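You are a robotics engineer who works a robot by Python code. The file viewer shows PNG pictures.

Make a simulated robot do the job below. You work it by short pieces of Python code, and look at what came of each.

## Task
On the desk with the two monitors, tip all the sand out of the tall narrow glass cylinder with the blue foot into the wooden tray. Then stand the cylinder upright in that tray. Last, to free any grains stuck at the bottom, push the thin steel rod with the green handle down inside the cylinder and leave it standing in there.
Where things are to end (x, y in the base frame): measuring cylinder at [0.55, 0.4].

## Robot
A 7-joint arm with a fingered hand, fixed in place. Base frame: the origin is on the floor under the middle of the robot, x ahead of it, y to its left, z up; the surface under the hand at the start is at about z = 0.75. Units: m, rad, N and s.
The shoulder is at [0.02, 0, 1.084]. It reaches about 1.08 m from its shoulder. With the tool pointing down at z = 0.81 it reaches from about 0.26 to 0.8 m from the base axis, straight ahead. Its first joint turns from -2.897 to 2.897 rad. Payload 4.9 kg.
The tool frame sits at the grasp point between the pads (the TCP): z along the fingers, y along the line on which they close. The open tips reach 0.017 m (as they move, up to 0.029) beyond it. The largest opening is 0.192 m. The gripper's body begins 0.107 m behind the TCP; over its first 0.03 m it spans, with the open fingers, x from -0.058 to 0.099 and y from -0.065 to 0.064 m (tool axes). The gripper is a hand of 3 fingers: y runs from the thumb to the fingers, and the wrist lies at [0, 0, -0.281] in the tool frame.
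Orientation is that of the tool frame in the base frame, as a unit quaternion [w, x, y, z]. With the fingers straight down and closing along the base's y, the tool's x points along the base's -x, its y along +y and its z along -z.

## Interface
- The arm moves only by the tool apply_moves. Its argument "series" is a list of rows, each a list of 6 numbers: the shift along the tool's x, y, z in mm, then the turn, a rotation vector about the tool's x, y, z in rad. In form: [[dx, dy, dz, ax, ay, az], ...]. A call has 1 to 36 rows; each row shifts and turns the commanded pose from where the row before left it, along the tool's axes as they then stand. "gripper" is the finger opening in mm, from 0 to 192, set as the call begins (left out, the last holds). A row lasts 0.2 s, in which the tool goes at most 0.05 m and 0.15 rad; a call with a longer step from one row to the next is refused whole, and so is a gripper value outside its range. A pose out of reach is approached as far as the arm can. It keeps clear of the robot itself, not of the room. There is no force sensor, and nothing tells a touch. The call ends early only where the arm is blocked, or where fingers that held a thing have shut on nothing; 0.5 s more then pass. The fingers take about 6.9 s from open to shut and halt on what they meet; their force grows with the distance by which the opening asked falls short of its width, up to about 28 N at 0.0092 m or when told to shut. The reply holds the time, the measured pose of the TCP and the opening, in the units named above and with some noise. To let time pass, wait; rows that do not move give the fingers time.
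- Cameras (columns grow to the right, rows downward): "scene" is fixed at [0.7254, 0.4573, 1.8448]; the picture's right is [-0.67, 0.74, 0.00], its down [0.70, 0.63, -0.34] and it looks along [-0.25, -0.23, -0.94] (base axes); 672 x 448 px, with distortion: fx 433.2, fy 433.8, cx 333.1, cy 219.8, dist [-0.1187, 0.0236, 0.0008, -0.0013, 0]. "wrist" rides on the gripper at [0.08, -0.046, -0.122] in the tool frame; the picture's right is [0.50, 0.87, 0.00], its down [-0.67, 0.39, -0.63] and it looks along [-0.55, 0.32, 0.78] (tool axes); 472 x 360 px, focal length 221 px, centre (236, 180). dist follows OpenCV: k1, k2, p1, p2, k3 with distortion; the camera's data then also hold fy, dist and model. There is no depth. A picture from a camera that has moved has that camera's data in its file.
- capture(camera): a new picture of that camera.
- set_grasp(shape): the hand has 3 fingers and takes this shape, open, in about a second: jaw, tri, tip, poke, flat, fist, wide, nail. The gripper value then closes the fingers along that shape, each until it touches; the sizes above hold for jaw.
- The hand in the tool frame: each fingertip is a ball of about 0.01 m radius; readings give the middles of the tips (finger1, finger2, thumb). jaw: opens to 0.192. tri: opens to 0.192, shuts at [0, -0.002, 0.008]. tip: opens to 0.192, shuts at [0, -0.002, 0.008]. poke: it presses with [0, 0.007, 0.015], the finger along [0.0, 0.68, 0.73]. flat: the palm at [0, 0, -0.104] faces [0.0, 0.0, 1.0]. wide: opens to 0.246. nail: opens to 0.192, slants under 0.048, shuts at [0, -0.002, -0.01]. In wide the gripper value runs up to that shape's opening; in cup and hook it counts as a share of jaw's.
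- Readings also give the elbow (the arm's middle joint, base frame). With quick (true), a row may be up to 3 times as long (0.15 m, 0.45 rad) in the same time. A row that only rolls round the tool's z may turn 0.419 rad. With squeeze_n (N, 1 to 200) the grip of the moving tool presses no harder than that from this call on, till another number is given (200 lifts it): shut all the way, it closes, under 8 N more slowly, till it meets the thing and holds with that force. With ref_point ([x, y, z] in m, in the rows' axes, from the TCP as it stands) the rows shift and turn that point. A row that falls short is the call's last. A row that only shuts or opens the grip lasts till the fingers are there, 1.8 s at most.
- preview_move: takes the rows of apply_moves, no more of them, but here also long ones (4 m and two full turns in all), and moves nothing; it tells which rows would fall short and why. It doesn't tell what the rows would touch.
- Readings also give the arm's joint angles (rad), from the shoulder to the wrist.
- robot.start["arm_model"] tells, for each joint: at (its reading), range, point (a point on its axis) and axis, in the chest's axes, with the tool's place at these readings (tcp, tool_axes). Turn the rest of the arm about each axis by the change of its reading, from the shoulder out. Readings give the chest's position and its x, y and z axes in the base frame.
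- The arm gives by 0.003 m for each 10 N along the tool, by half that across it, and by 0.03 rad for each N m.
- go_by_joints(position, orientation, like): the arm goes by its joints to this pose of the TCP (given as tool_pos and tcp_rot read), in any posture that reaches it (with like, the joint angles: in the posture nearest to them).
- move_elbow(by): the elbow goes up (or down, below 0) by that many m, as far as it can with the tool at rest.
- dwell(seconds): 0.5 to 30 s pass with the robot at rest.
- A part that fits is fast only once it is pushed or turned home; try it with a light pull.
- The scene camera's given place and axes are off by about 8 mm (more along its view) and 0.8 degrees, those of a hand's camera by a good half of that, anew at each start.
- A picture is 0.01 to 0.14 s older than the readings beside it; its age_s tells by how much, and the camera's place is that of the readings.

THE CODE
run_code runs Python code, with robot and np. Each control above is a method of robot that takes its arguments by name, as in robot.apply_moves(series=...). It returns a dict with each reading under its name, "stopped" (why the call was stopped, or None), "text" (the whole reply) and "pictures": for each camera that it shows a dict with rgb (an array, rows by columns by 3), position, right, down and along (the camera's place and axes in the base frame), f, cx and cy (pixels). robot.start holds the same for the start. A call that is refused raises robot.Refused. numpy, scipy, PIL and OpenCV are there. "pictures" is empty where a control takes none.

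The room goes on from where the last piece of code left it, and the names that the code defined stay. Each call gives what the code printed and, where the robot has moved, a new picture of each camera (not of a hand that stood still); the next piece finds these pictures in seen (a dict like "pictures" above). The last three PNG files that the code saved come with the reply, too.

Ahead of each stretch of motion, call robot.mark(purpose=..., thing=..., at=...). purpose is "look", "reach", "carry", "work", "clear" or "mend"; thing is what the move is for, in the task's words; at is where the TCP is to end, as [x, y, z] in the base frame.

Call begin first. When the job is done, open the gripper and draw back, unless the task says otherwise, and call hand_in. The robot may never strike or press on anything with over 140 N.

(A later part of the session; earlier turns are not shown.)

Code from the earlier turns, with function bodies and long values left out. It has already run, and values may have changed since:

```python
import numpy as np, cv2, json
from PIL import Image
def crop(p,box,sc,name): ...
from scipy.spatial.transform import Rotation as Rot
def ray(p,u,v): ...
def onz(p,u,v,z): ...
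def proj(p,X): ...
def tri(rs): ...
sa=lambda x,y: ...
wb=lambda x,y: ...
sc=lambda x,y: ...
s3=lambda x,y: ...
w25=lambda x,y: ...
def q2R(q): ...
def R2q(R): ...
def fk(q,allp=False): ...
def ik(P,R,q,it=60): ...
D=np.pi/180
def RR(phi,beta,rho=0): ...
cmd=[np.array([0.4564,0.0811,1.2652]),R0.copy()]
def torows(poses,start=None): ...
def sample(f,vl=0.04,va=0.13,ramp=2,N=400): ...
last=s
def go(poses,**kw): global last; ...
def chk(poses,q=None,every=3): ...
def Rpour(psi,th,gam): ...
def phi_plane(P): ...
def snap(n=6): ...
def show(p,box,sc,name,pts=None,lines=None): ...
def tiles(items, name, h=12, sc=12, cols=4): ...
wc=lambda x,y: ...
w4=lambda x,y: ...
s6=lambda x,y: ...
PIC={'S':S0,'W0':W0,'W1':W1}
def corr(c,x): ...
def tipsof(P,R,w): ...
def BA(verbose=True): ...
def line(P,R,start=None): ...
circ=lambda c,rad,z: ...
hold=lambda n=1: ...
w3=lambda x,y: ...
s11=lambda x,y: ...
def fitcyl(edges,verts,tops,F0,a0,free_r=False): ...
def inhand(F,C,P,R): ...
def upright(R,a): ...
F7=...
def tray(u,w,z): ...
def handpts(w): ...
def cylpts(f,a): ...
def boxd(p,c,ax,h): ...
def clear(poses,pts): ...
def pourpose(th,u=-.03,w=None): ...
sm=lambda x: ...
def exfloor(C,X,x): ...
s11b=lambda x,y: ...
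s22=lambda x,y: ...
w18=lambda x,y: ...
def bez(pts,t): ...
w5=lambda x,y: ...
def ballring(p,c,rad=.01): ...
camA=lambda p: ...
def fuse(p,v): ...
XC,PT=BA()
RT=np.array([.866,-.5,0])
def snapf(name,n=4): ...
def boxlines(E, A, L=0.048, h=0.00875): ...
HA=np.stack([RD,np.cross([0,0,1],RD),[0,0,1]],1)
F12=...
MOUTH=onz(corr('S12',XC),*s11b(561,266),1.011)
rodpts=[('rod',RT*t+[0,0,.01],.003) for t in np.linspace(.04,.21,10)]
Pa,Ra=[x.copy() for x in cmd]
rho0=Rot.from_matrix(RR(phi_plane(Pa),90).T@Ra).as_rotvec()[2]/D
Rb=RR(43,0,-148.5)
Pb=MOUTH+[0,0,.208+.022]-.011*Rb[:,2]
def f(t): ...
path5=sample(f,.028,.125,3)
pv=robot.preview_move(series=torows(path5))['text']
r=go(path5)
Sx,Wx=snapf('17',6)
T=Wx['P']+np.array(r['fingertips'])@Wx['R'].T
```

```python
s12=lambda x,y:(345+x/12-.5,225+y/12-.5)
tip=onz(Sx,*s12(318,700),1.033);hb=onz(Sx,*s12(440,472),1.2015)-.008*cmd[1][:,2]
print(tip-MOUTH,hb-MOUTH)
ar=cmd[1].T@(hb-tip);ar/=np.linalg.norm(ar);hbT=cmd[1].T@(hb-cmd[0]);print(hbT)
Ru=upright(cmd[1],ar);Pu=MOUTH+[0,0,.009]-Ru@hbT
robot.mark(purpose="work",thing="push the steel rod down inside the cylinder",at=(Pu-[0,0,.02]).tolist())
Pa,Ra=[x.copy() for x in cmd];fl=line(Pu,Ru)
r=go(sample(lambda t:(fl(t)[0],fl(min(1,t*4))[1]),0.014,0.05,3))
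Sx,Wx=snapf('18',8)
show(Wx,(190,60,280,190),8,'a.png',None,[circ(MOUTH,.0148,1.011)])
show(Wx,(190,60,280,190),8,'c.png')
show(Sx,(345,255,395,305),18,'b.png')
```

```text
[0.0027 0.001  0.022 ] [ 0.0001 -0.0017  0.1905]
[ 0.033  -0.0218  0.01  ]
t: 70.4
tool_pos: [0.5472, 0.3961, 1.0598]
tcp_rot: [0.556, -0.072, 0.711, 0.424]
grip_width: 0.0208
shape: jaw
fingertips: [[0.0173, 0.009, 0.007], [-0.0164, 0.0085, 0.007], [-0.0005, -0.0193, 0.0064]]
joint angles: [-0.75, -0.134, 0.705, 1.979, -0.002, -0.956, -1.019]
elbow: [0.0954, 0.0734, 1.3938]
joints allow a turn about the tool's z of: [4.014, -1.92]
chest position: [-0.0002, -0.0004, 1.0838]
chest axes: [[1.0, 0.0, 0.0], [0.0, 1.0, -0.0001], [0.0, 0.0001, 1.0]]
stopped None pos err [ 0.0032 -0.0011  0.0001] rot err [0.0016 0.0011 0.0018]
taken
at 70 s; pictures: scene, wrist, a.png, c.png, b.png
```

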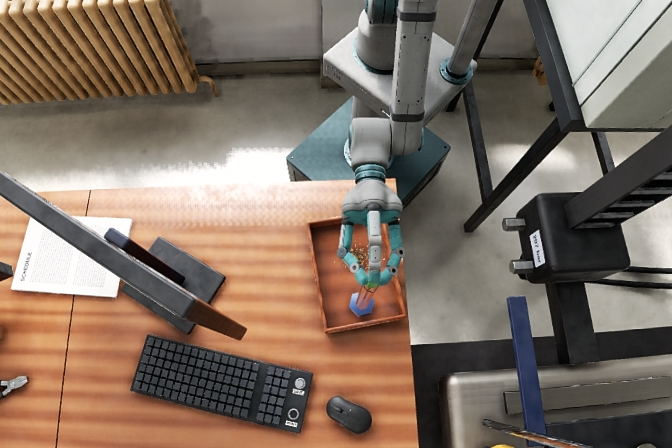

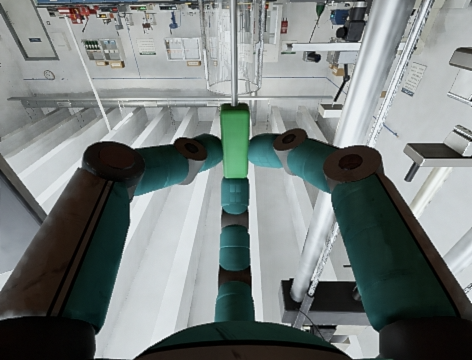

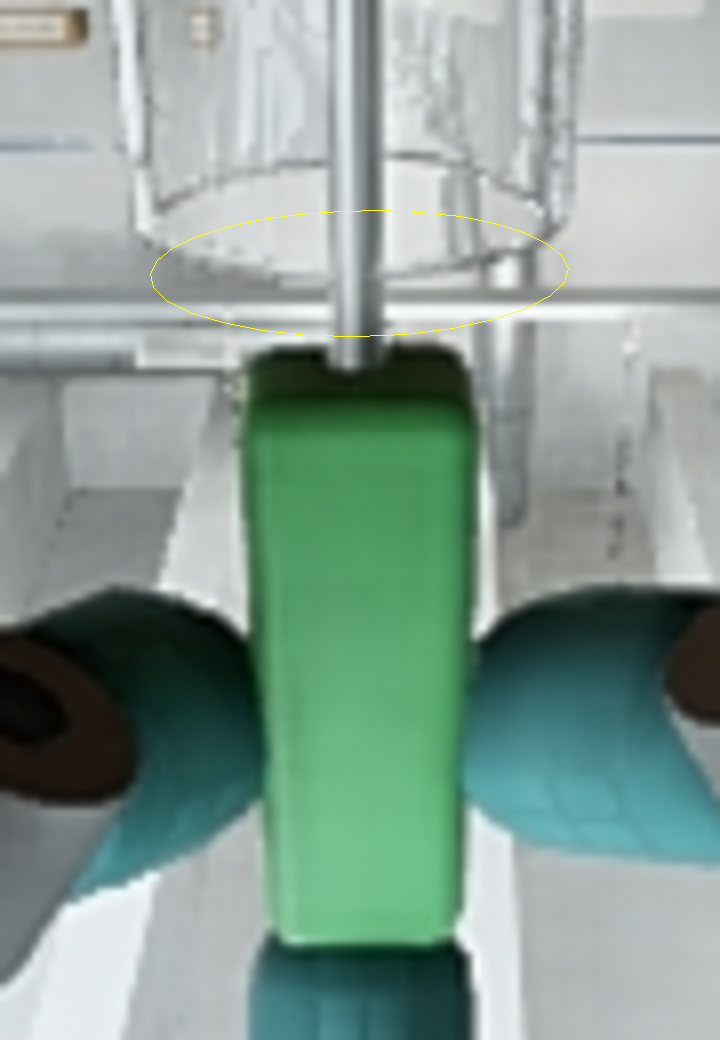

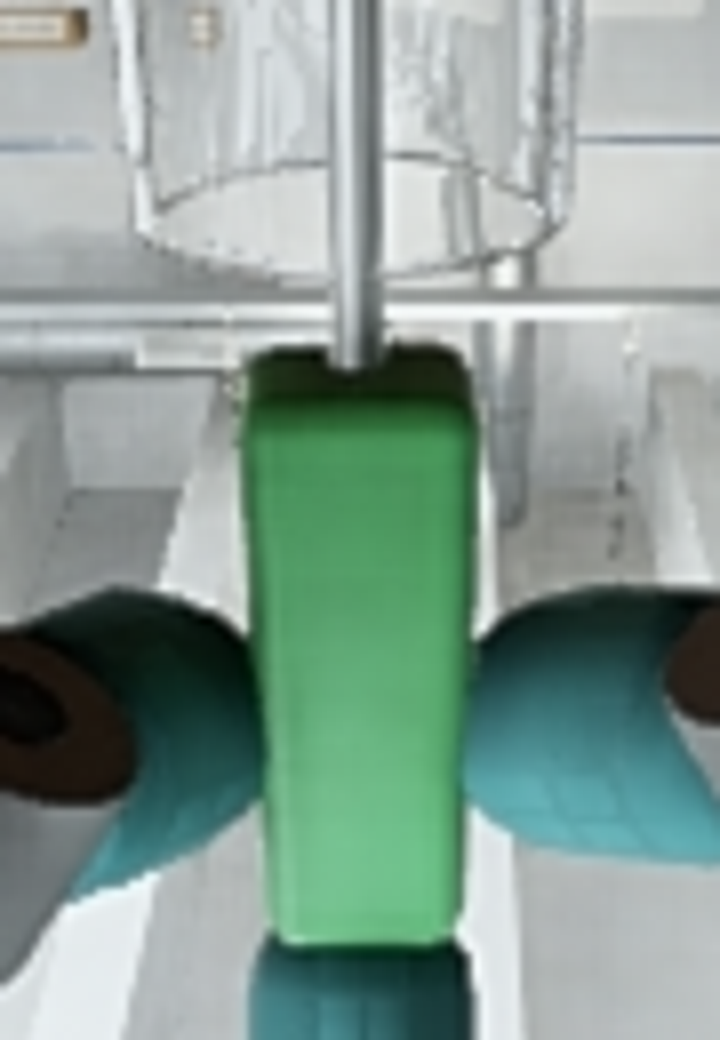

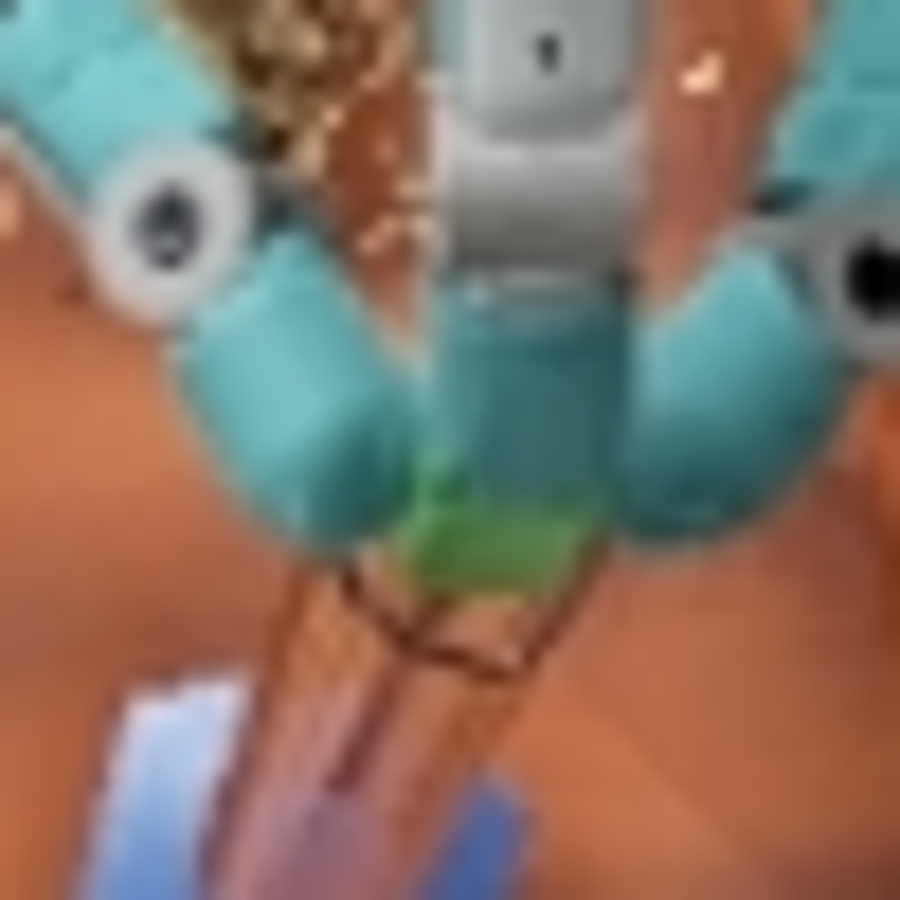

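```python
s18=lambda x,y:(345+x/18-.5,255+y/18-.5);w8=lambda x,y:(190+x/8-.5,60+y/8-.5)
zd=cmd[1][:,2].copy();zd[2]=0;zd/=np.linalg.norm(zd);ld=np.cross([0,0,1],zd)
M2,e=tri([ray(Wx,*w8(353,215)),ray(corr('S17',XC),*s12(312,708))]);print(M2,e)
rel=lambda X:np.round([(X-M2)@zd,(X-M2)@ld,(X-M2)[2]],4)
for dz in (.009,.011,.013):
    print(dz,'far edge',rel(onz(Sx,*s18(484,591),M2[2]+dz)),'tip',rel(onz(Sx,*s18(333,792),M2[2]+dz-.17)),'neck',rel(onz(Wx,*w8(357,366),M2[2]+dz)))
print('tips',[rel(x) for x in Wx['P']+np.array(last['fingertips'])@Wx['R'].T])
A=np.stack([[0,0,-1],zd,ld],1)
show(Wx,(190,60,280,190),8,'a.png',None,[circ(M2,.0149,M2[2])]+boxlines(M2+[0,0,.0115+.049],A,.049,.008))
show(Sx,(345,255,395,305),18,'b.png',[M2+[0,0,-.159]],[circ(M2,.0149,M2[2])]+boxlines(M2+[0,0,.0115+.049],A,.049,.008))
```

```text
[0.5507 0.4017 1.0072] [0.0004, 0.0004]
0.009 far edge [0.0092 0.001  0.009 ] tip [ 0.0032 -0.0024 -0.161 ] neck [-0.0043 -0.0002  0.009 ]
0.011 far edge [0.0095 0.0008 0.011 ] tip [ 0.0036 -0.0025 -0.159 ] neck [ 0.0015 -0.0003  0.011 ]
0.013 far edge [0.0099 0.0006 0.013 ] tip [ 0.0039 -0.0027 -0.157 ] neck [ 0.0073 -0.0003  0.013 ]
tips [array([0.0007, 0.0163, 0.0424]), array([ 0.0014, -0.0017,  0.0708]), array([ 0.0002, -0.0171,  0.0428])]
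at 70 s; pictures: a.png, b.png
```

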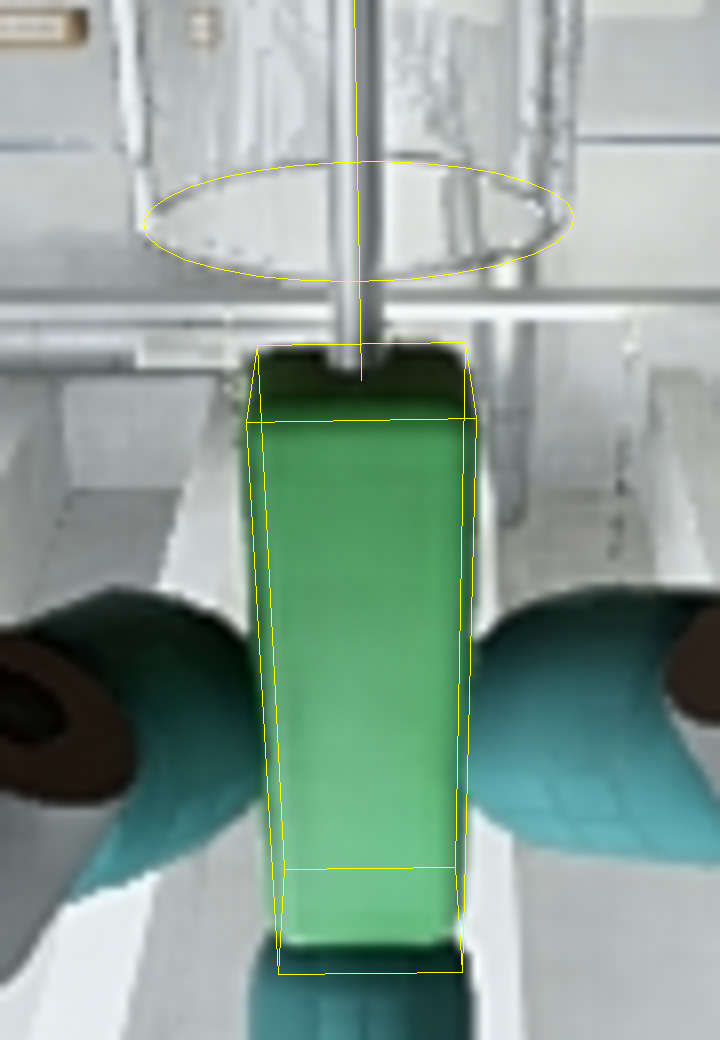

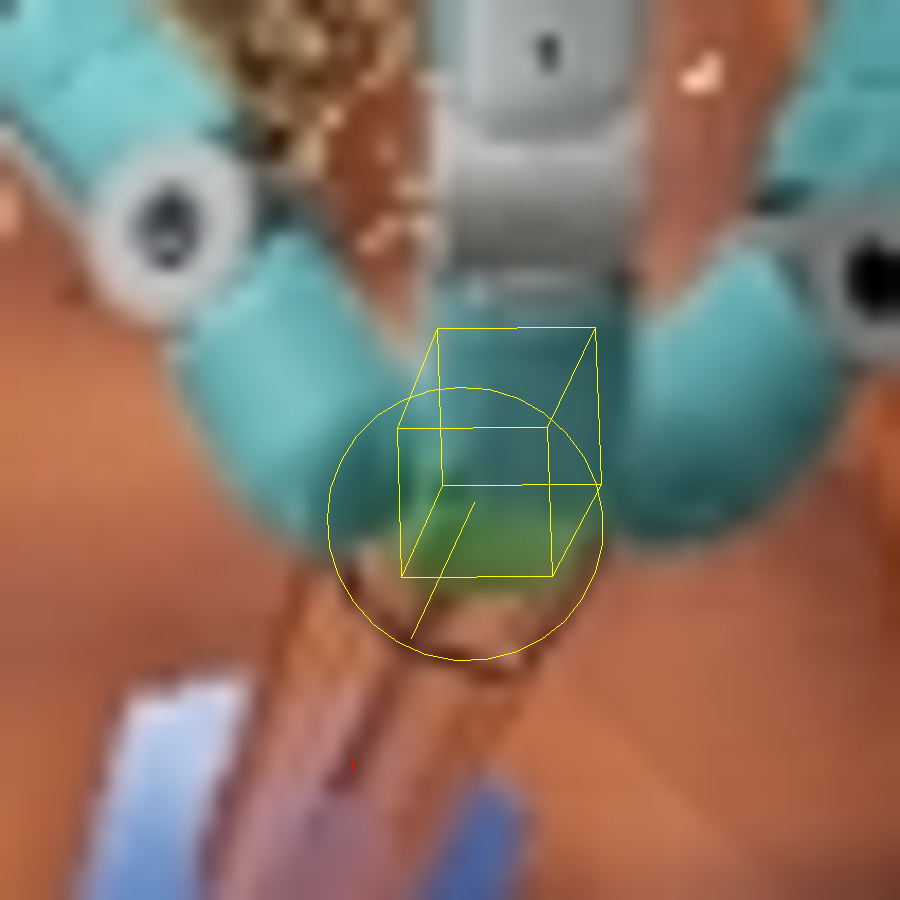

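```python
Pa=cmd[0].copy();dl=-.0011*zd
r=go([(Pa+dl*min(1,(i+1)/2)-[0,0,d],cmd[1].copy()) for i,d in enumerate([.002,.005,.008,.0105,.013,.0155,.0175])])
Sx,Wx=snapf('19',8)
show(Wx,(190,60,280,190),8,'a.png')
show(Sx,(345,255,395,305),18,'b.png',None,[circ(M2,.0149,M2[2])])
```

```text
t: 72.3
tool_pos: [0.5453, 0.3965, 1.0461]
tcp_rot: [0.558, -0.071, 0.709, 0.425]
grip_width: 0.0213
shape: jaw
fingertips: [[0.016, 0.0095, 0.0073], [-0.0169, 0.0095, 0.0073], [0.0, -0.0183, 0.0077]]
joint angles: [-0.75, -0.108, 0.728, 1.967, 0.0, -1.0, -1.021]
elbow: [0.1053, 0.0797, 1.3884]
joints allow a turn about the tool's z of: [4.014, -1.92]
chest position: [-0.0002, -0.0005, 1.0838]
chest axes: [[1.0, 0.0, 0.0], [0.0, 1.0, 0.0], [0.0, 0.0, 1.0]]
stopped None pos err [0.0021 0.0001 0.0039] rot err [ 0.0061 -0.003   0.0001]
taken
at 72 s; pictures: scene, wrist, a.png, b.png
```

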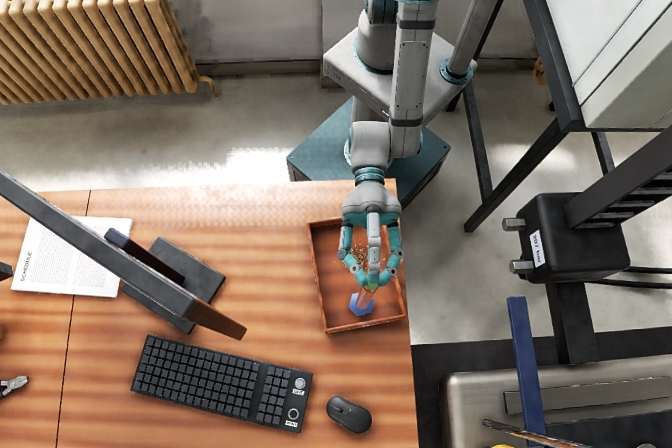

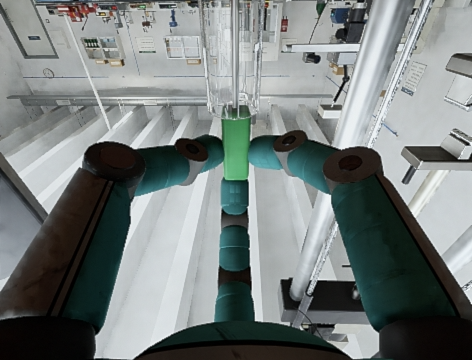

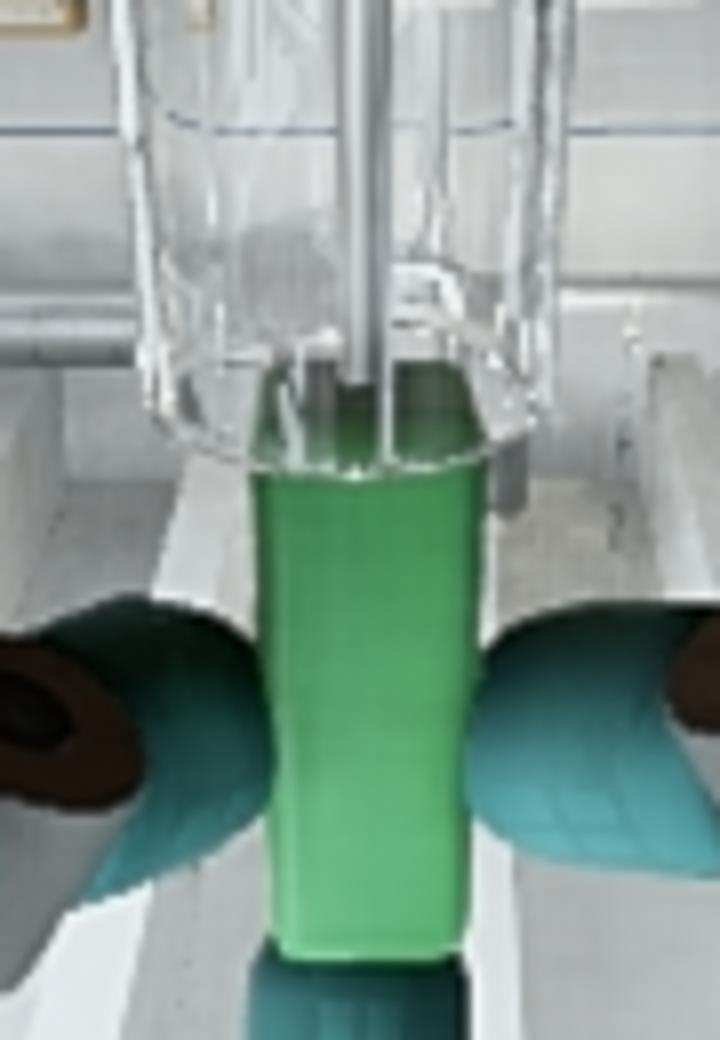

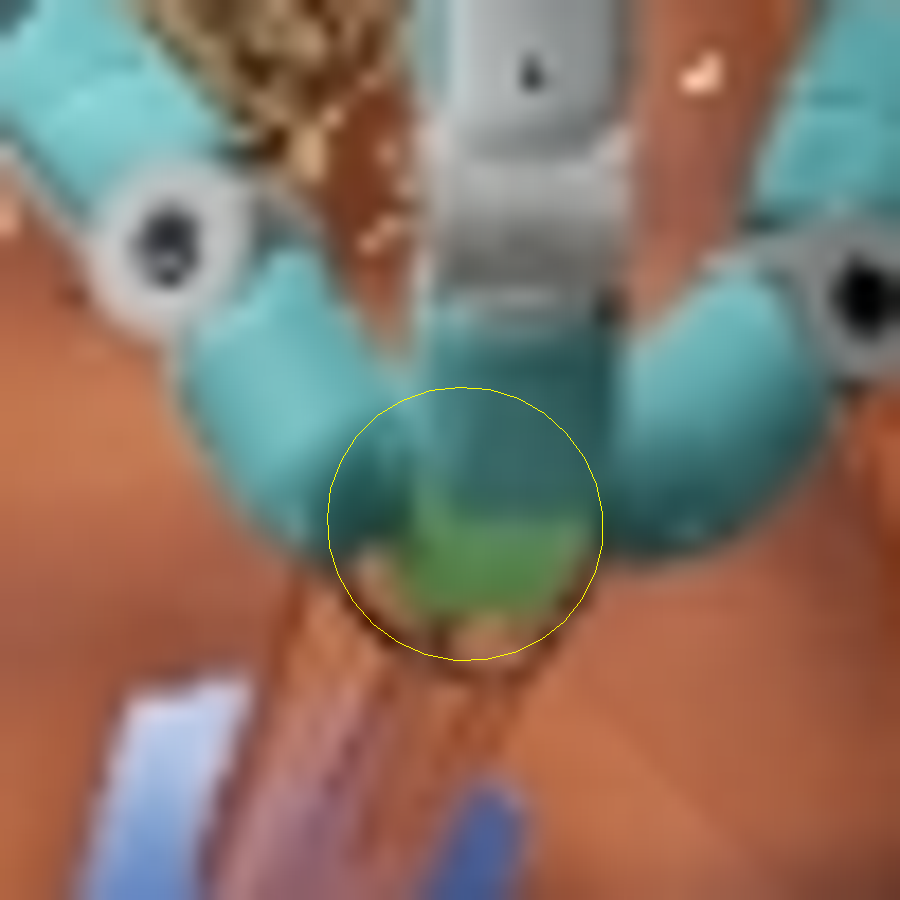

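```python
robot.mark(purpose="mend",thing="steel rod, centre its handle in the cylinder's mouth",at=(cmd[0]+[0,0,.008]).tolist())
Pa=cmd[0].copy()
r=go([(Pa+[0,0,.003],cmd[1].copy()),(Pa+[0,0,.0065],cmd[1].copy()),(Pa+[0,0,.008]-.0008*zd-.0007*ld,cmd[1].copy())])
Sx,Wx=snapf('20',12)
def multi(ps,box,sc,name):
    Image.fromarray(np.hstack([np.array(Image.fromarray(p['rgb']).crop(box).resize(((box[2]-box[0])*sc,(box[3]-box[1])*sc),Image.BICUBIC)) for p in ps])).save(name)
multi([PIC[k] for k in ('S13','S18','S19','S20')],(356,272,382,308),13,'c.png')
show(Wx,(190,60,280,190),8,'a.png')
show(Sx,(345,255,395,305),18,'b.png',None,[circ(M2,.0149,M2[2])])
for k in ('17','18','19','20'): print(k,rel(PIC['W'+k]['P']))
```

```text
t: 73.5
tool_pos: [0.5451, 0.3959, 1.0511]
tcp_rot: [0.557, -0.072, 0.712, 0.423]
grip_width: 0.0222
shape: jaw
fingertips: [[0.0169, 0.0095, 0.0062], [-0.0157, 0.0086, 0.0075], [0.0004, -0.0183, 0.0069]]
joint angles: [-0.747, -0.122, 0.719, 1.976, -0.003, -0.979, -1.019]
elbow: [0.1005, 0.0762, 1.3926]
joints allow a turn about the tool's z of: [4.014, -1.92]
chest position: [-0.0002, -0.0004, 1.0838]
chest axes: [[1.0, 0.0, 0.0], [0.0, 1.0, -0.0001], [0.0, 0.0001, 1.0]]
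stopped None pos err [0.0021 0.0005 0.0009] rot err [-0.0006  0.0006 -0.0003]
taken
17 [-0.0083 -0.0017  0.2338]
18 [-0.006  -0.0004  0.0526]
19 [-0.0075  0.0001  0.0385]
20 [-0.0079 -0.0009  0.0437]
at 74 s; pictures: scene, wrist, c.png, a.png, b.png
```

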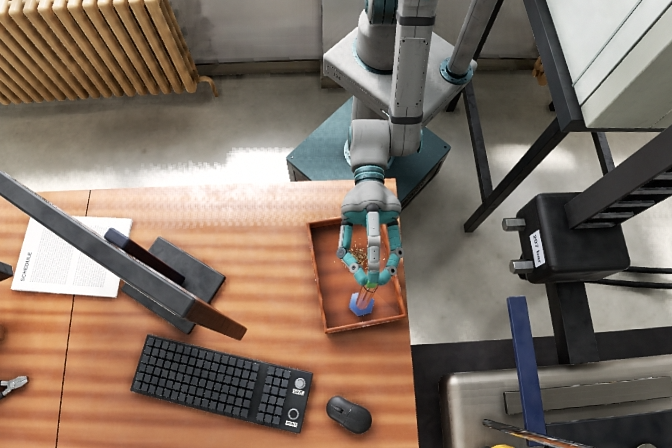

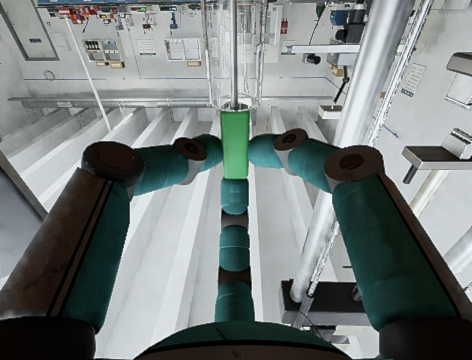

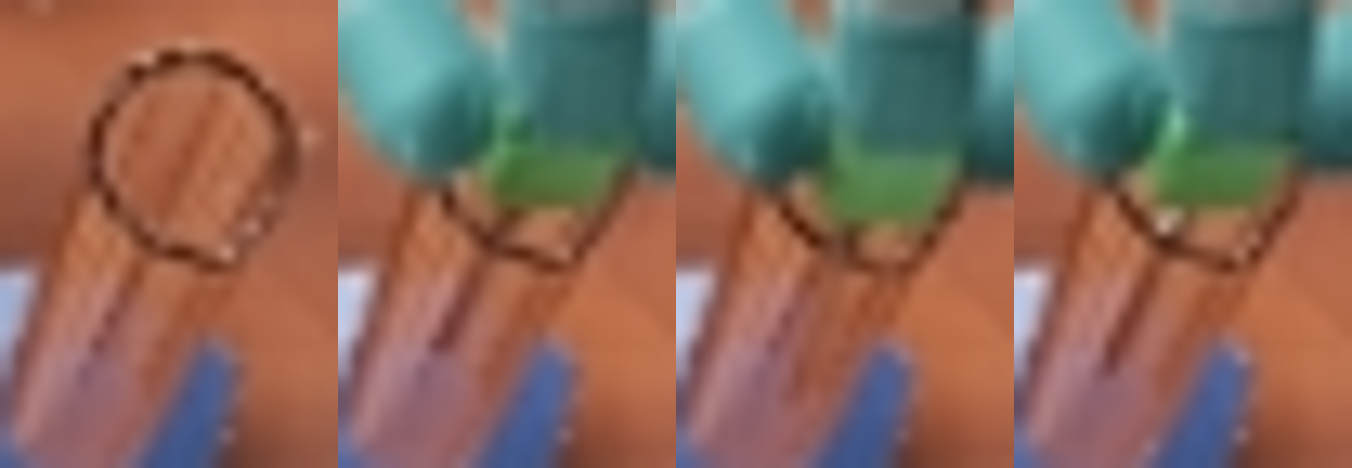

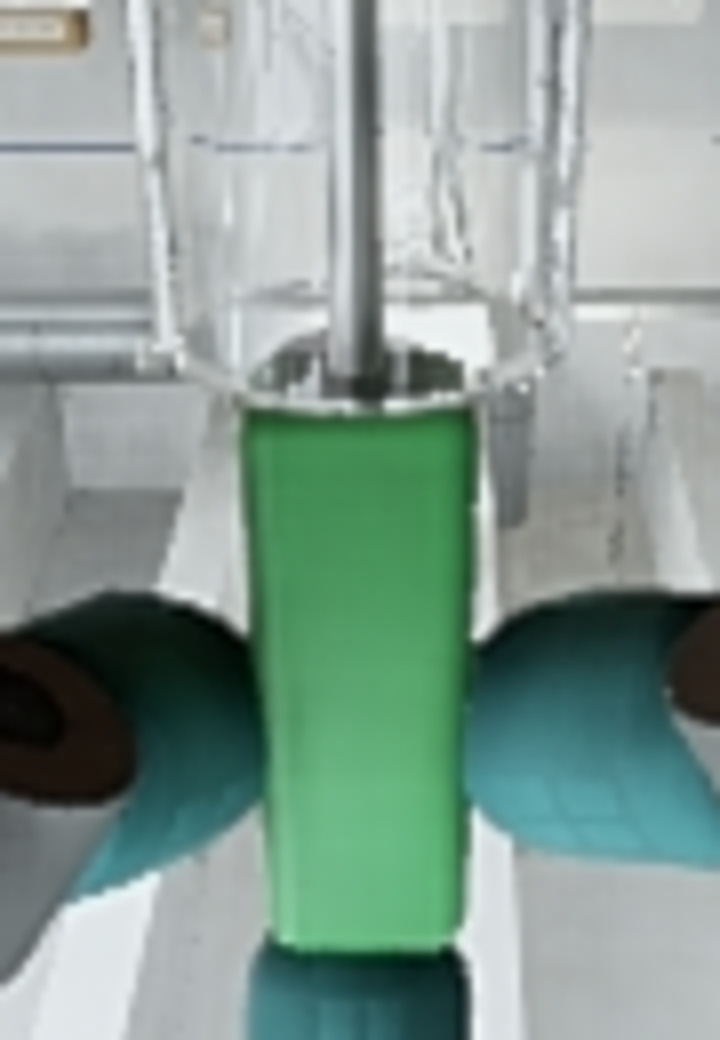

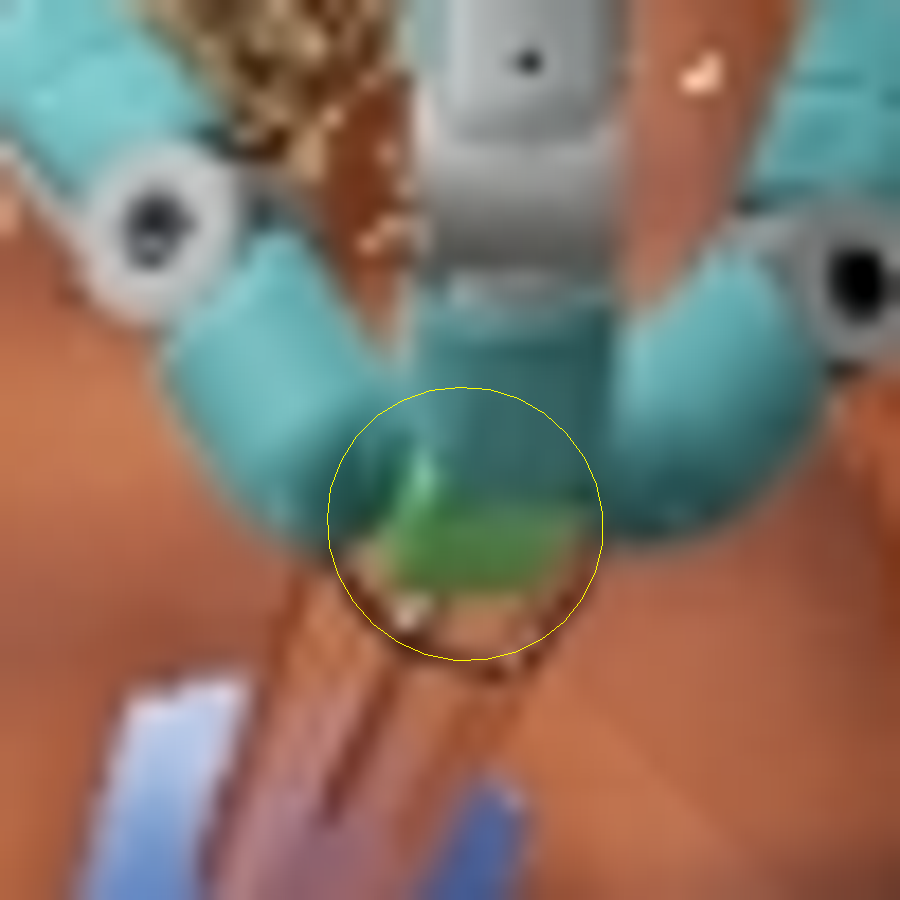

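```python
robot.mark(purpose="work",thing="push the steel rod down inside the cylinder",at=(cmd[0]-[0,0,.015]).tolist())
Pa=cmd[0].copy()
r=go([(Pa-[0,0,d],cmd[1].copy()) for d in (.0015,.003,.0045,.006)])
Sx,Wx=snapf('21',12)
multi([PIC[k] for k in ('S13','S19','S20','S21')],(356,272,382,308),13,'c.png')
show(Wx,(190,60,280,190),8,'a.png')
for k in ('19','20','21'): print(k,rel(PIC['W'+k]['P']))
```

```text
t: 74.8
tool_pos: [0.5449, 0.3942, 1.0458]
tcp_rot: [0.557, -0.07, 0.711, 0.424]
grip_width: 0.0223
shape: jaw
fingertips: [[0.0163, 0.0094, 0.0076], [-0.0157, 0.0086, 0.0075], [0.0004, -0.0183, 0.0069]]
joint angles: [-0.747, -0.113, 0.726, 1.972, -0.003, -0.993, -1.019]
elbow: [0.1037, 0.079, 1.3886]
joints allow a turn about the tool's z of: [4.014, -1.92]
chest position: [-0.0002, -0.0005, 1.0838]
chest axes: [[1.0, 0.0, 0.0], [0.0, 1.0, 0.0], [0.0, 0.0, 1.0]]
stopped None pos err [ 0.0019 -0.0012  0.0016] rot err [ 0.0039  0.0014 -0.0019]
taken
19 [-0.0075  0.0001  0.0385]
20 [-0.0079 -0.0009  0.0437]
21 [-0.0086 -0.0012  0.0392]
at 75 s; pictures: scene, wrist, c.png, a.png
```

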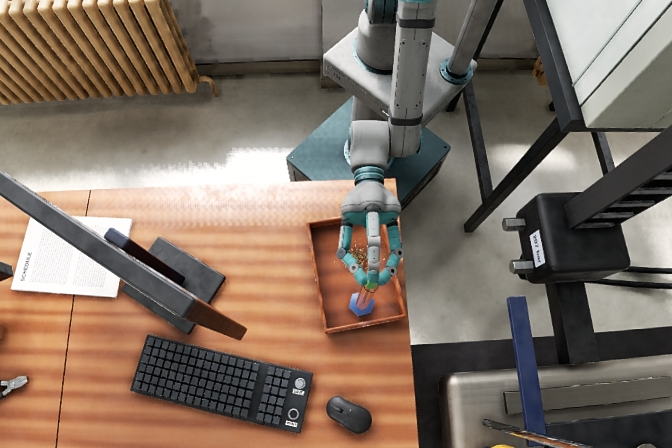

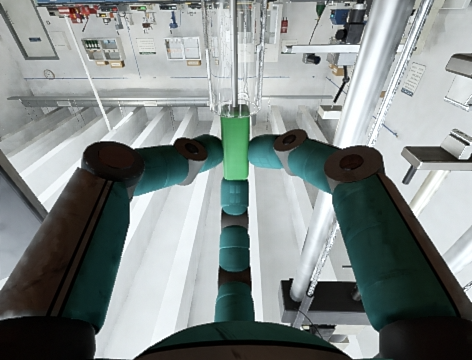

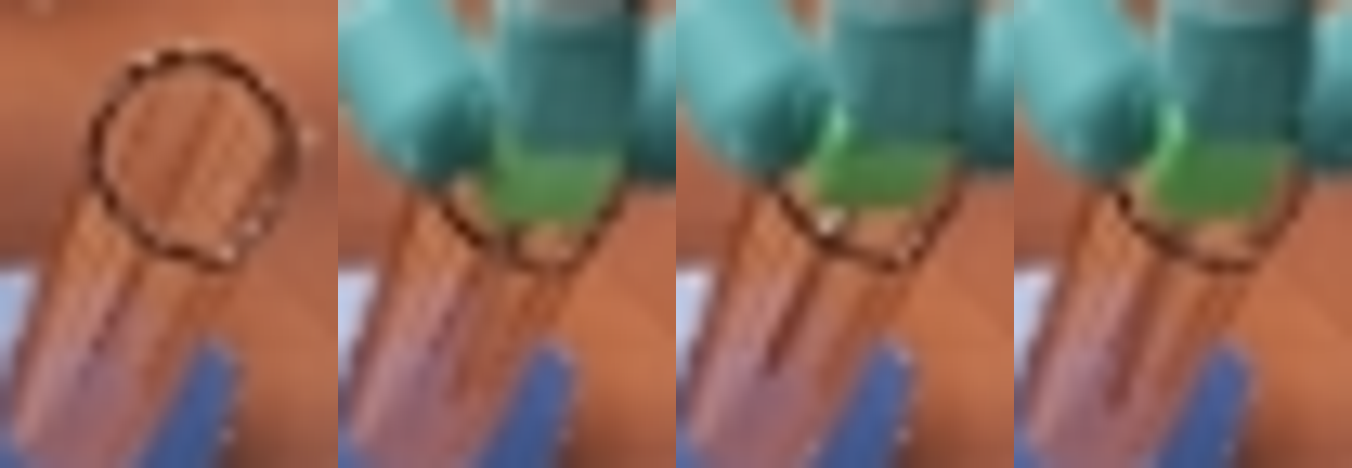

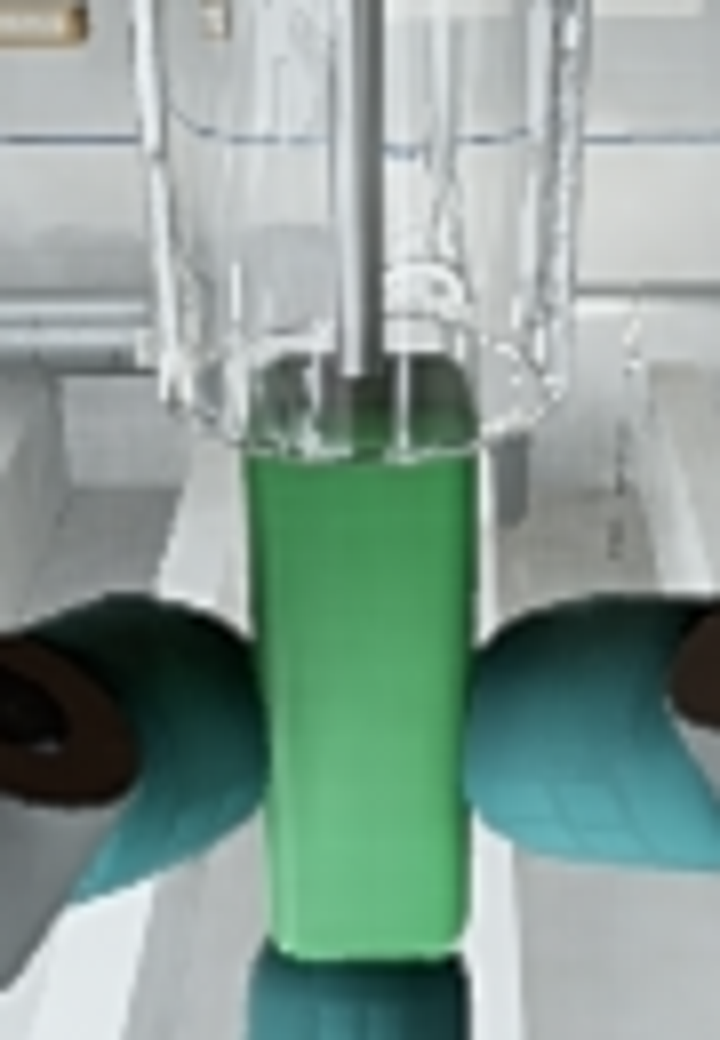

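```python
def rect(p,c,ax,ex,ey,ppm=20):
    # view of the plane through c that holds the axis and faces the camera; mm grid marks
    d=c-p['position'];l=np.cross(ax,d);l/=np.linalg.norm(l)
    xs=np.arange(-ex*ppm,ex*ppm)/ppm/1000;ys=np.arange(ey*ppm,-ey*ppm,-1)/ppm/1000
    up=np.cross(d,l);up/=np.linalg.norm(up)
    G=c+xs[None,:,None]*l+ys[:,None,None]*up
    uv=proj(p,G.reshape(-1,3)).reshape(len(ys),len(xs),2).astype(np.float32)
    im=cv2.remap(p['rgb'],uv[...,0],uv[...,1],cv2.INTER_CUBIC)
    for k in range(-ex,ex): cv2.circle(im,((k+ex)*ppm,ey*ppm),2 if k%5==0 else 1,(255,0,0),-1)
    for k in range(-ey,ey): cv2.circle(im,(ex*ppm,(k+ey)*ppm),2 if k%5==0 else 1,(255,0,0),-1)
    return im
Z=np.array([0,0,1.])
Image.fromarray(np.vstack([np.hstack([rect(corr('W2',XC),np.array([.6687,.4819,.768]),Z,20,20,14),rect(corr('W3',XC),np.array([.6625,.482,.768]),Z,20,20,14)]),
 np.hstack([rect(corr('W7',XC),F7+[.001,0,.012],Z,20,20,14),rect(corr('W12',XC),F12+[0,0,.004],Z,20,20,14)])])).save('a.png')
def gam_(p,g=.55):
    q=dict(p);q['rgb']=(255*(p['rgb']/255.)**g).astype(np.uint8);return q
multi([gam_(PIC[k]) for k in ('W14','W16','W17','W18')],(216,94,254,124),9,'b.png')
multi([PIC[k] for k in ('W19','W21')],(202,88,268,130),10,'c.png')
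for k in ('W16','W17','W18'): print(k,[(v,*PIC[k]['rgb'][v,[226,227,228,229,239,240,241,242]].mean(0).round().astype(int).tolist()) for v in range(100,117)])
for k in ('S','S13'): print(k,[(v,*PIC[k]['rgb'][v,299].tolist()) for v in range(186,195)])
```

```text
W16 [(100, 180, 141, 118), (101, 185, 155, 133), (102, 87, 72, 49), (103, 38, 39, 13), (104, 39, 49, 20), (105, 40, 54, 24), (106, 40, 57, 26), (107, 39, 61, 29), (108, 31, 58, 24), (109, 32, 66, 31), (110, 34, 76, 38), (111, 37, 86, 44), (112, 45, 102, 55), (113, 59, 125, 74), (114, 74, 146, 92), (115, 80, 155, 100), (116, 80, 155, 100)]
W17 [(100, 170, 176, 176), (101, 174, 180, 180), (102, 146, 153, 150), (103, 54, 64, 56), (104, 28, 42, 27), (105, 32, 48, 29), (106, 33, 50, 29), (107, 33, 52, 28), (108, 31, 53, 27), (109, 23, 54, 21), (110, 33, 75, 34), (111, 44, 99, 50), (112, 51, 117, 61), (113, 57, 133, 71), (114, 72, 154, 90), (115, 83, 168, 103), (116, 84, 170, 106)]
W18 [(100, 185, 190, 188), (101, 206, 210, 209), (102, 185, 189, 186), (103, 67, 72, 65), (104, 16, 24, 12), (105, 24, 33, 17), (106, 24, 35, 17), (107, 26, 37, 18), (108, 23, 38, 16), (109, 14, 37, 10), (110, 24, 56, 22), (111, 34, 78, 36), (112, 42, 96, 48), (113, 48, 111, 58), (114, 62, 132, 76), (115, 70, 144, 86), (116, 72, 147, 89)]
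S [(186, 192, 231, 198), (187, 191, 231, 197), (188, 191, 232, 196), (189, 172, 210, 172), (190, 70, 95, 61), (191, 33, 34, 9), (192, 106, 86, 65), (193, 155, 123, 103), (194, 178, 144, 124)]
S13 [(186, 180, 223, 188), (187, 179, 222, 187), (188, 179, 224, 186), (189, 160, 201, 162), (190, 64, 90, 56), (191, 30, 31, 5), (192, 98, 75, 54), (193, 142, 107, 85), (194, 164, 127, 105)]
at 75 s; pictures: a.png, b.png, c.png
```

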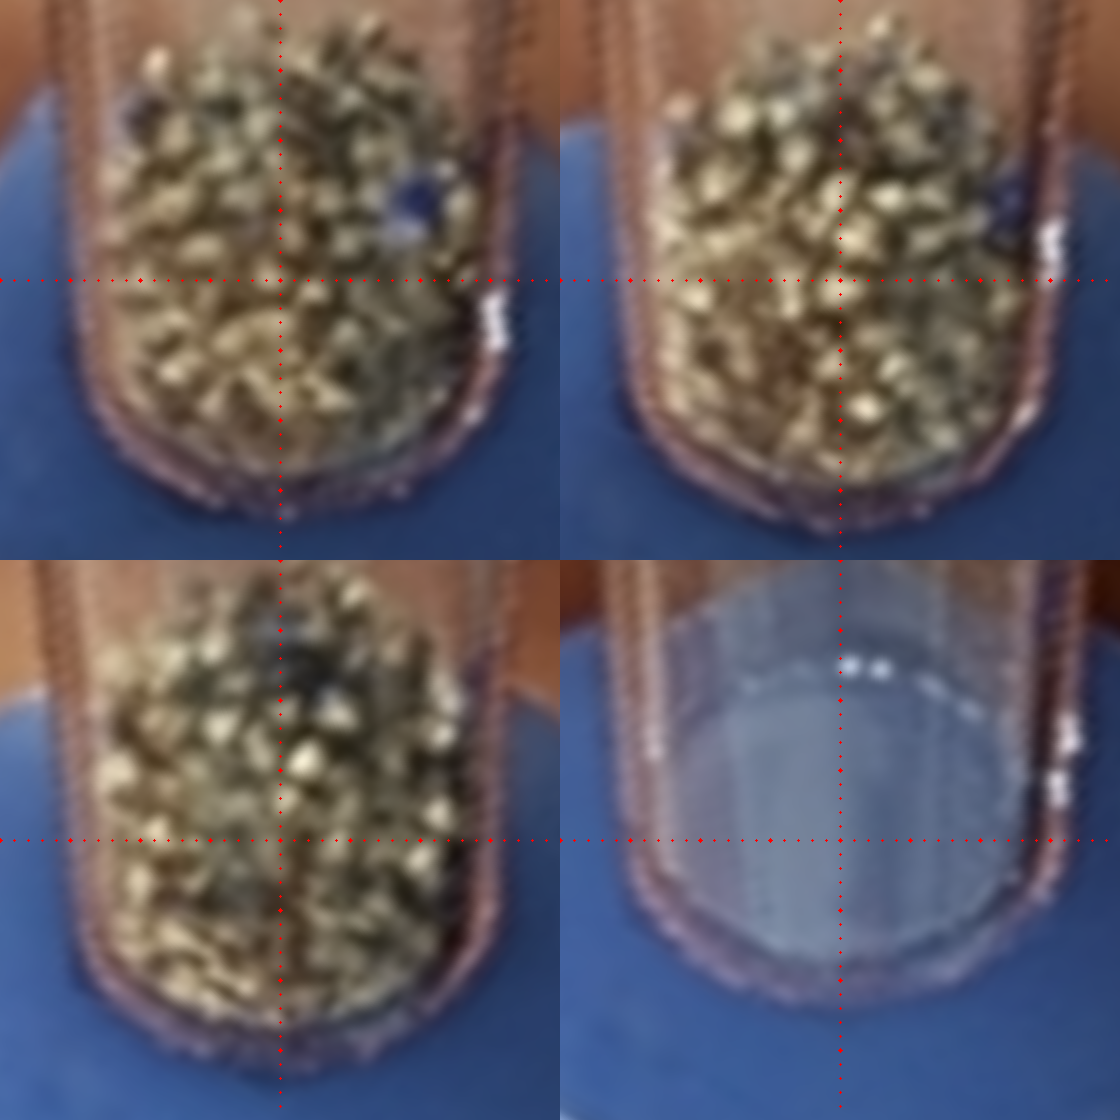

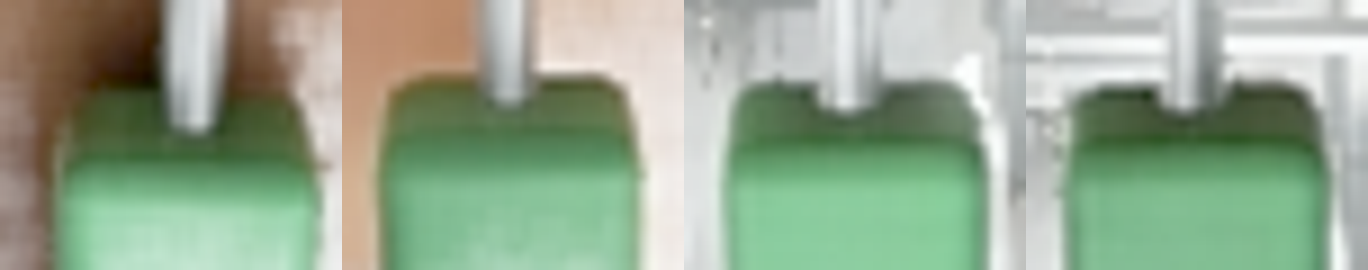

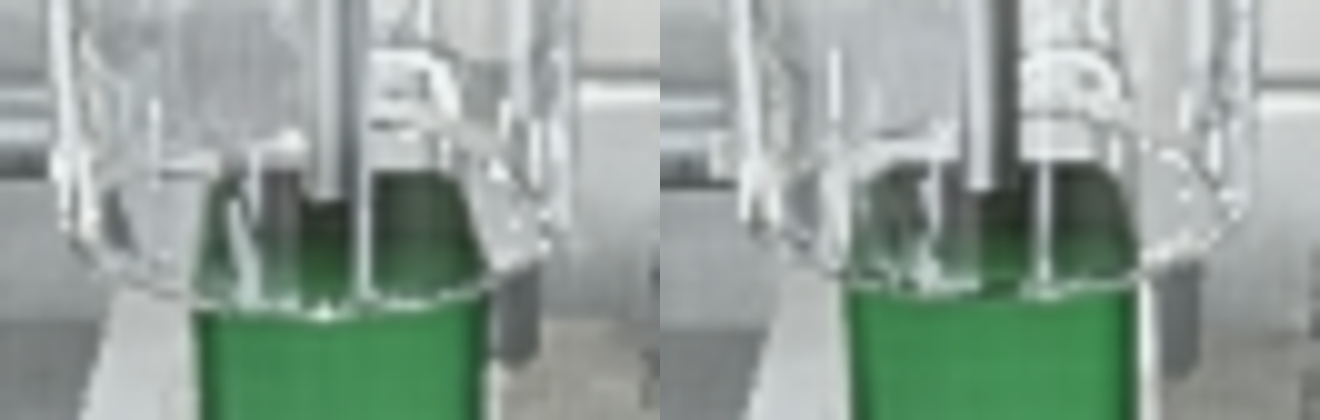

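```python
Pa=cmd[0].copy();dl=-.0012*zd+.0001*ld
robot.mark(purpose="mend",thing="steel rod, centre its handle in the cylinder's mouth",at=(Pa+dl).tolist())
r=go([(Pa+k*dl+[0,0,d],cmd[1].copy()) for k,d in [(0,.003),(.5,.004),(1,.004),(1,.0027),(1,.0013),(1,0)]])
Sx,Wx=snapf('22',12)
multi([PIC[k] for k in ('S13','S20','S21','S22')],(356,272,382,308),13,'c.png')
show(Wx,(190,60,280,190),8,'a.png')
multi([PIC[k] for k in ('W21','W22')],(202,88,268,130),10,'b.png')
for k in ('20','21','22'): print(k,rel(PIC['W'+k]['P']))
```

```text
t: 76.2
tool_pos: [0.5444, 0.3959, 1.0472]
tcp_rot: [0.557, -0.072, 0.711, 0.424]
grip_width: 0.0205
shape: jaw
fingertips: [[0.0167, 0.0101, 0.0071], [-0.017, 0.0096, 0.0073], [0.0004, -0.0183, 0.0069]]
joint angles: [-0.749, -0.117, 0.726, 1.974, -0.003, -0.993, -1.019]
elbow: [0.1043, 0.0782, 1.39]
joints allow a turn about the tool's z of: [4.014, -1.92]
chest position: [-0.0002, -0.0004, 1.0838]
chest axes: [[1.0, 0.0, 0.0], [0.0, 1.0, 0.0], [0.0, 0.0, 1.0]]
stopped None pos err [0.0023 0.0013 0.003 ] rot err [ 0.0017 -0.0003  0.0009]
taken
20 [-0.0079 -0.0009  0.0437]
21 [-0.0086 -0.0012  0.0392]
22 [-0.0089 -0.0003  0.0402]
at 76 s; pictures: scene, wrist, c.png, a.png, b.png
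```

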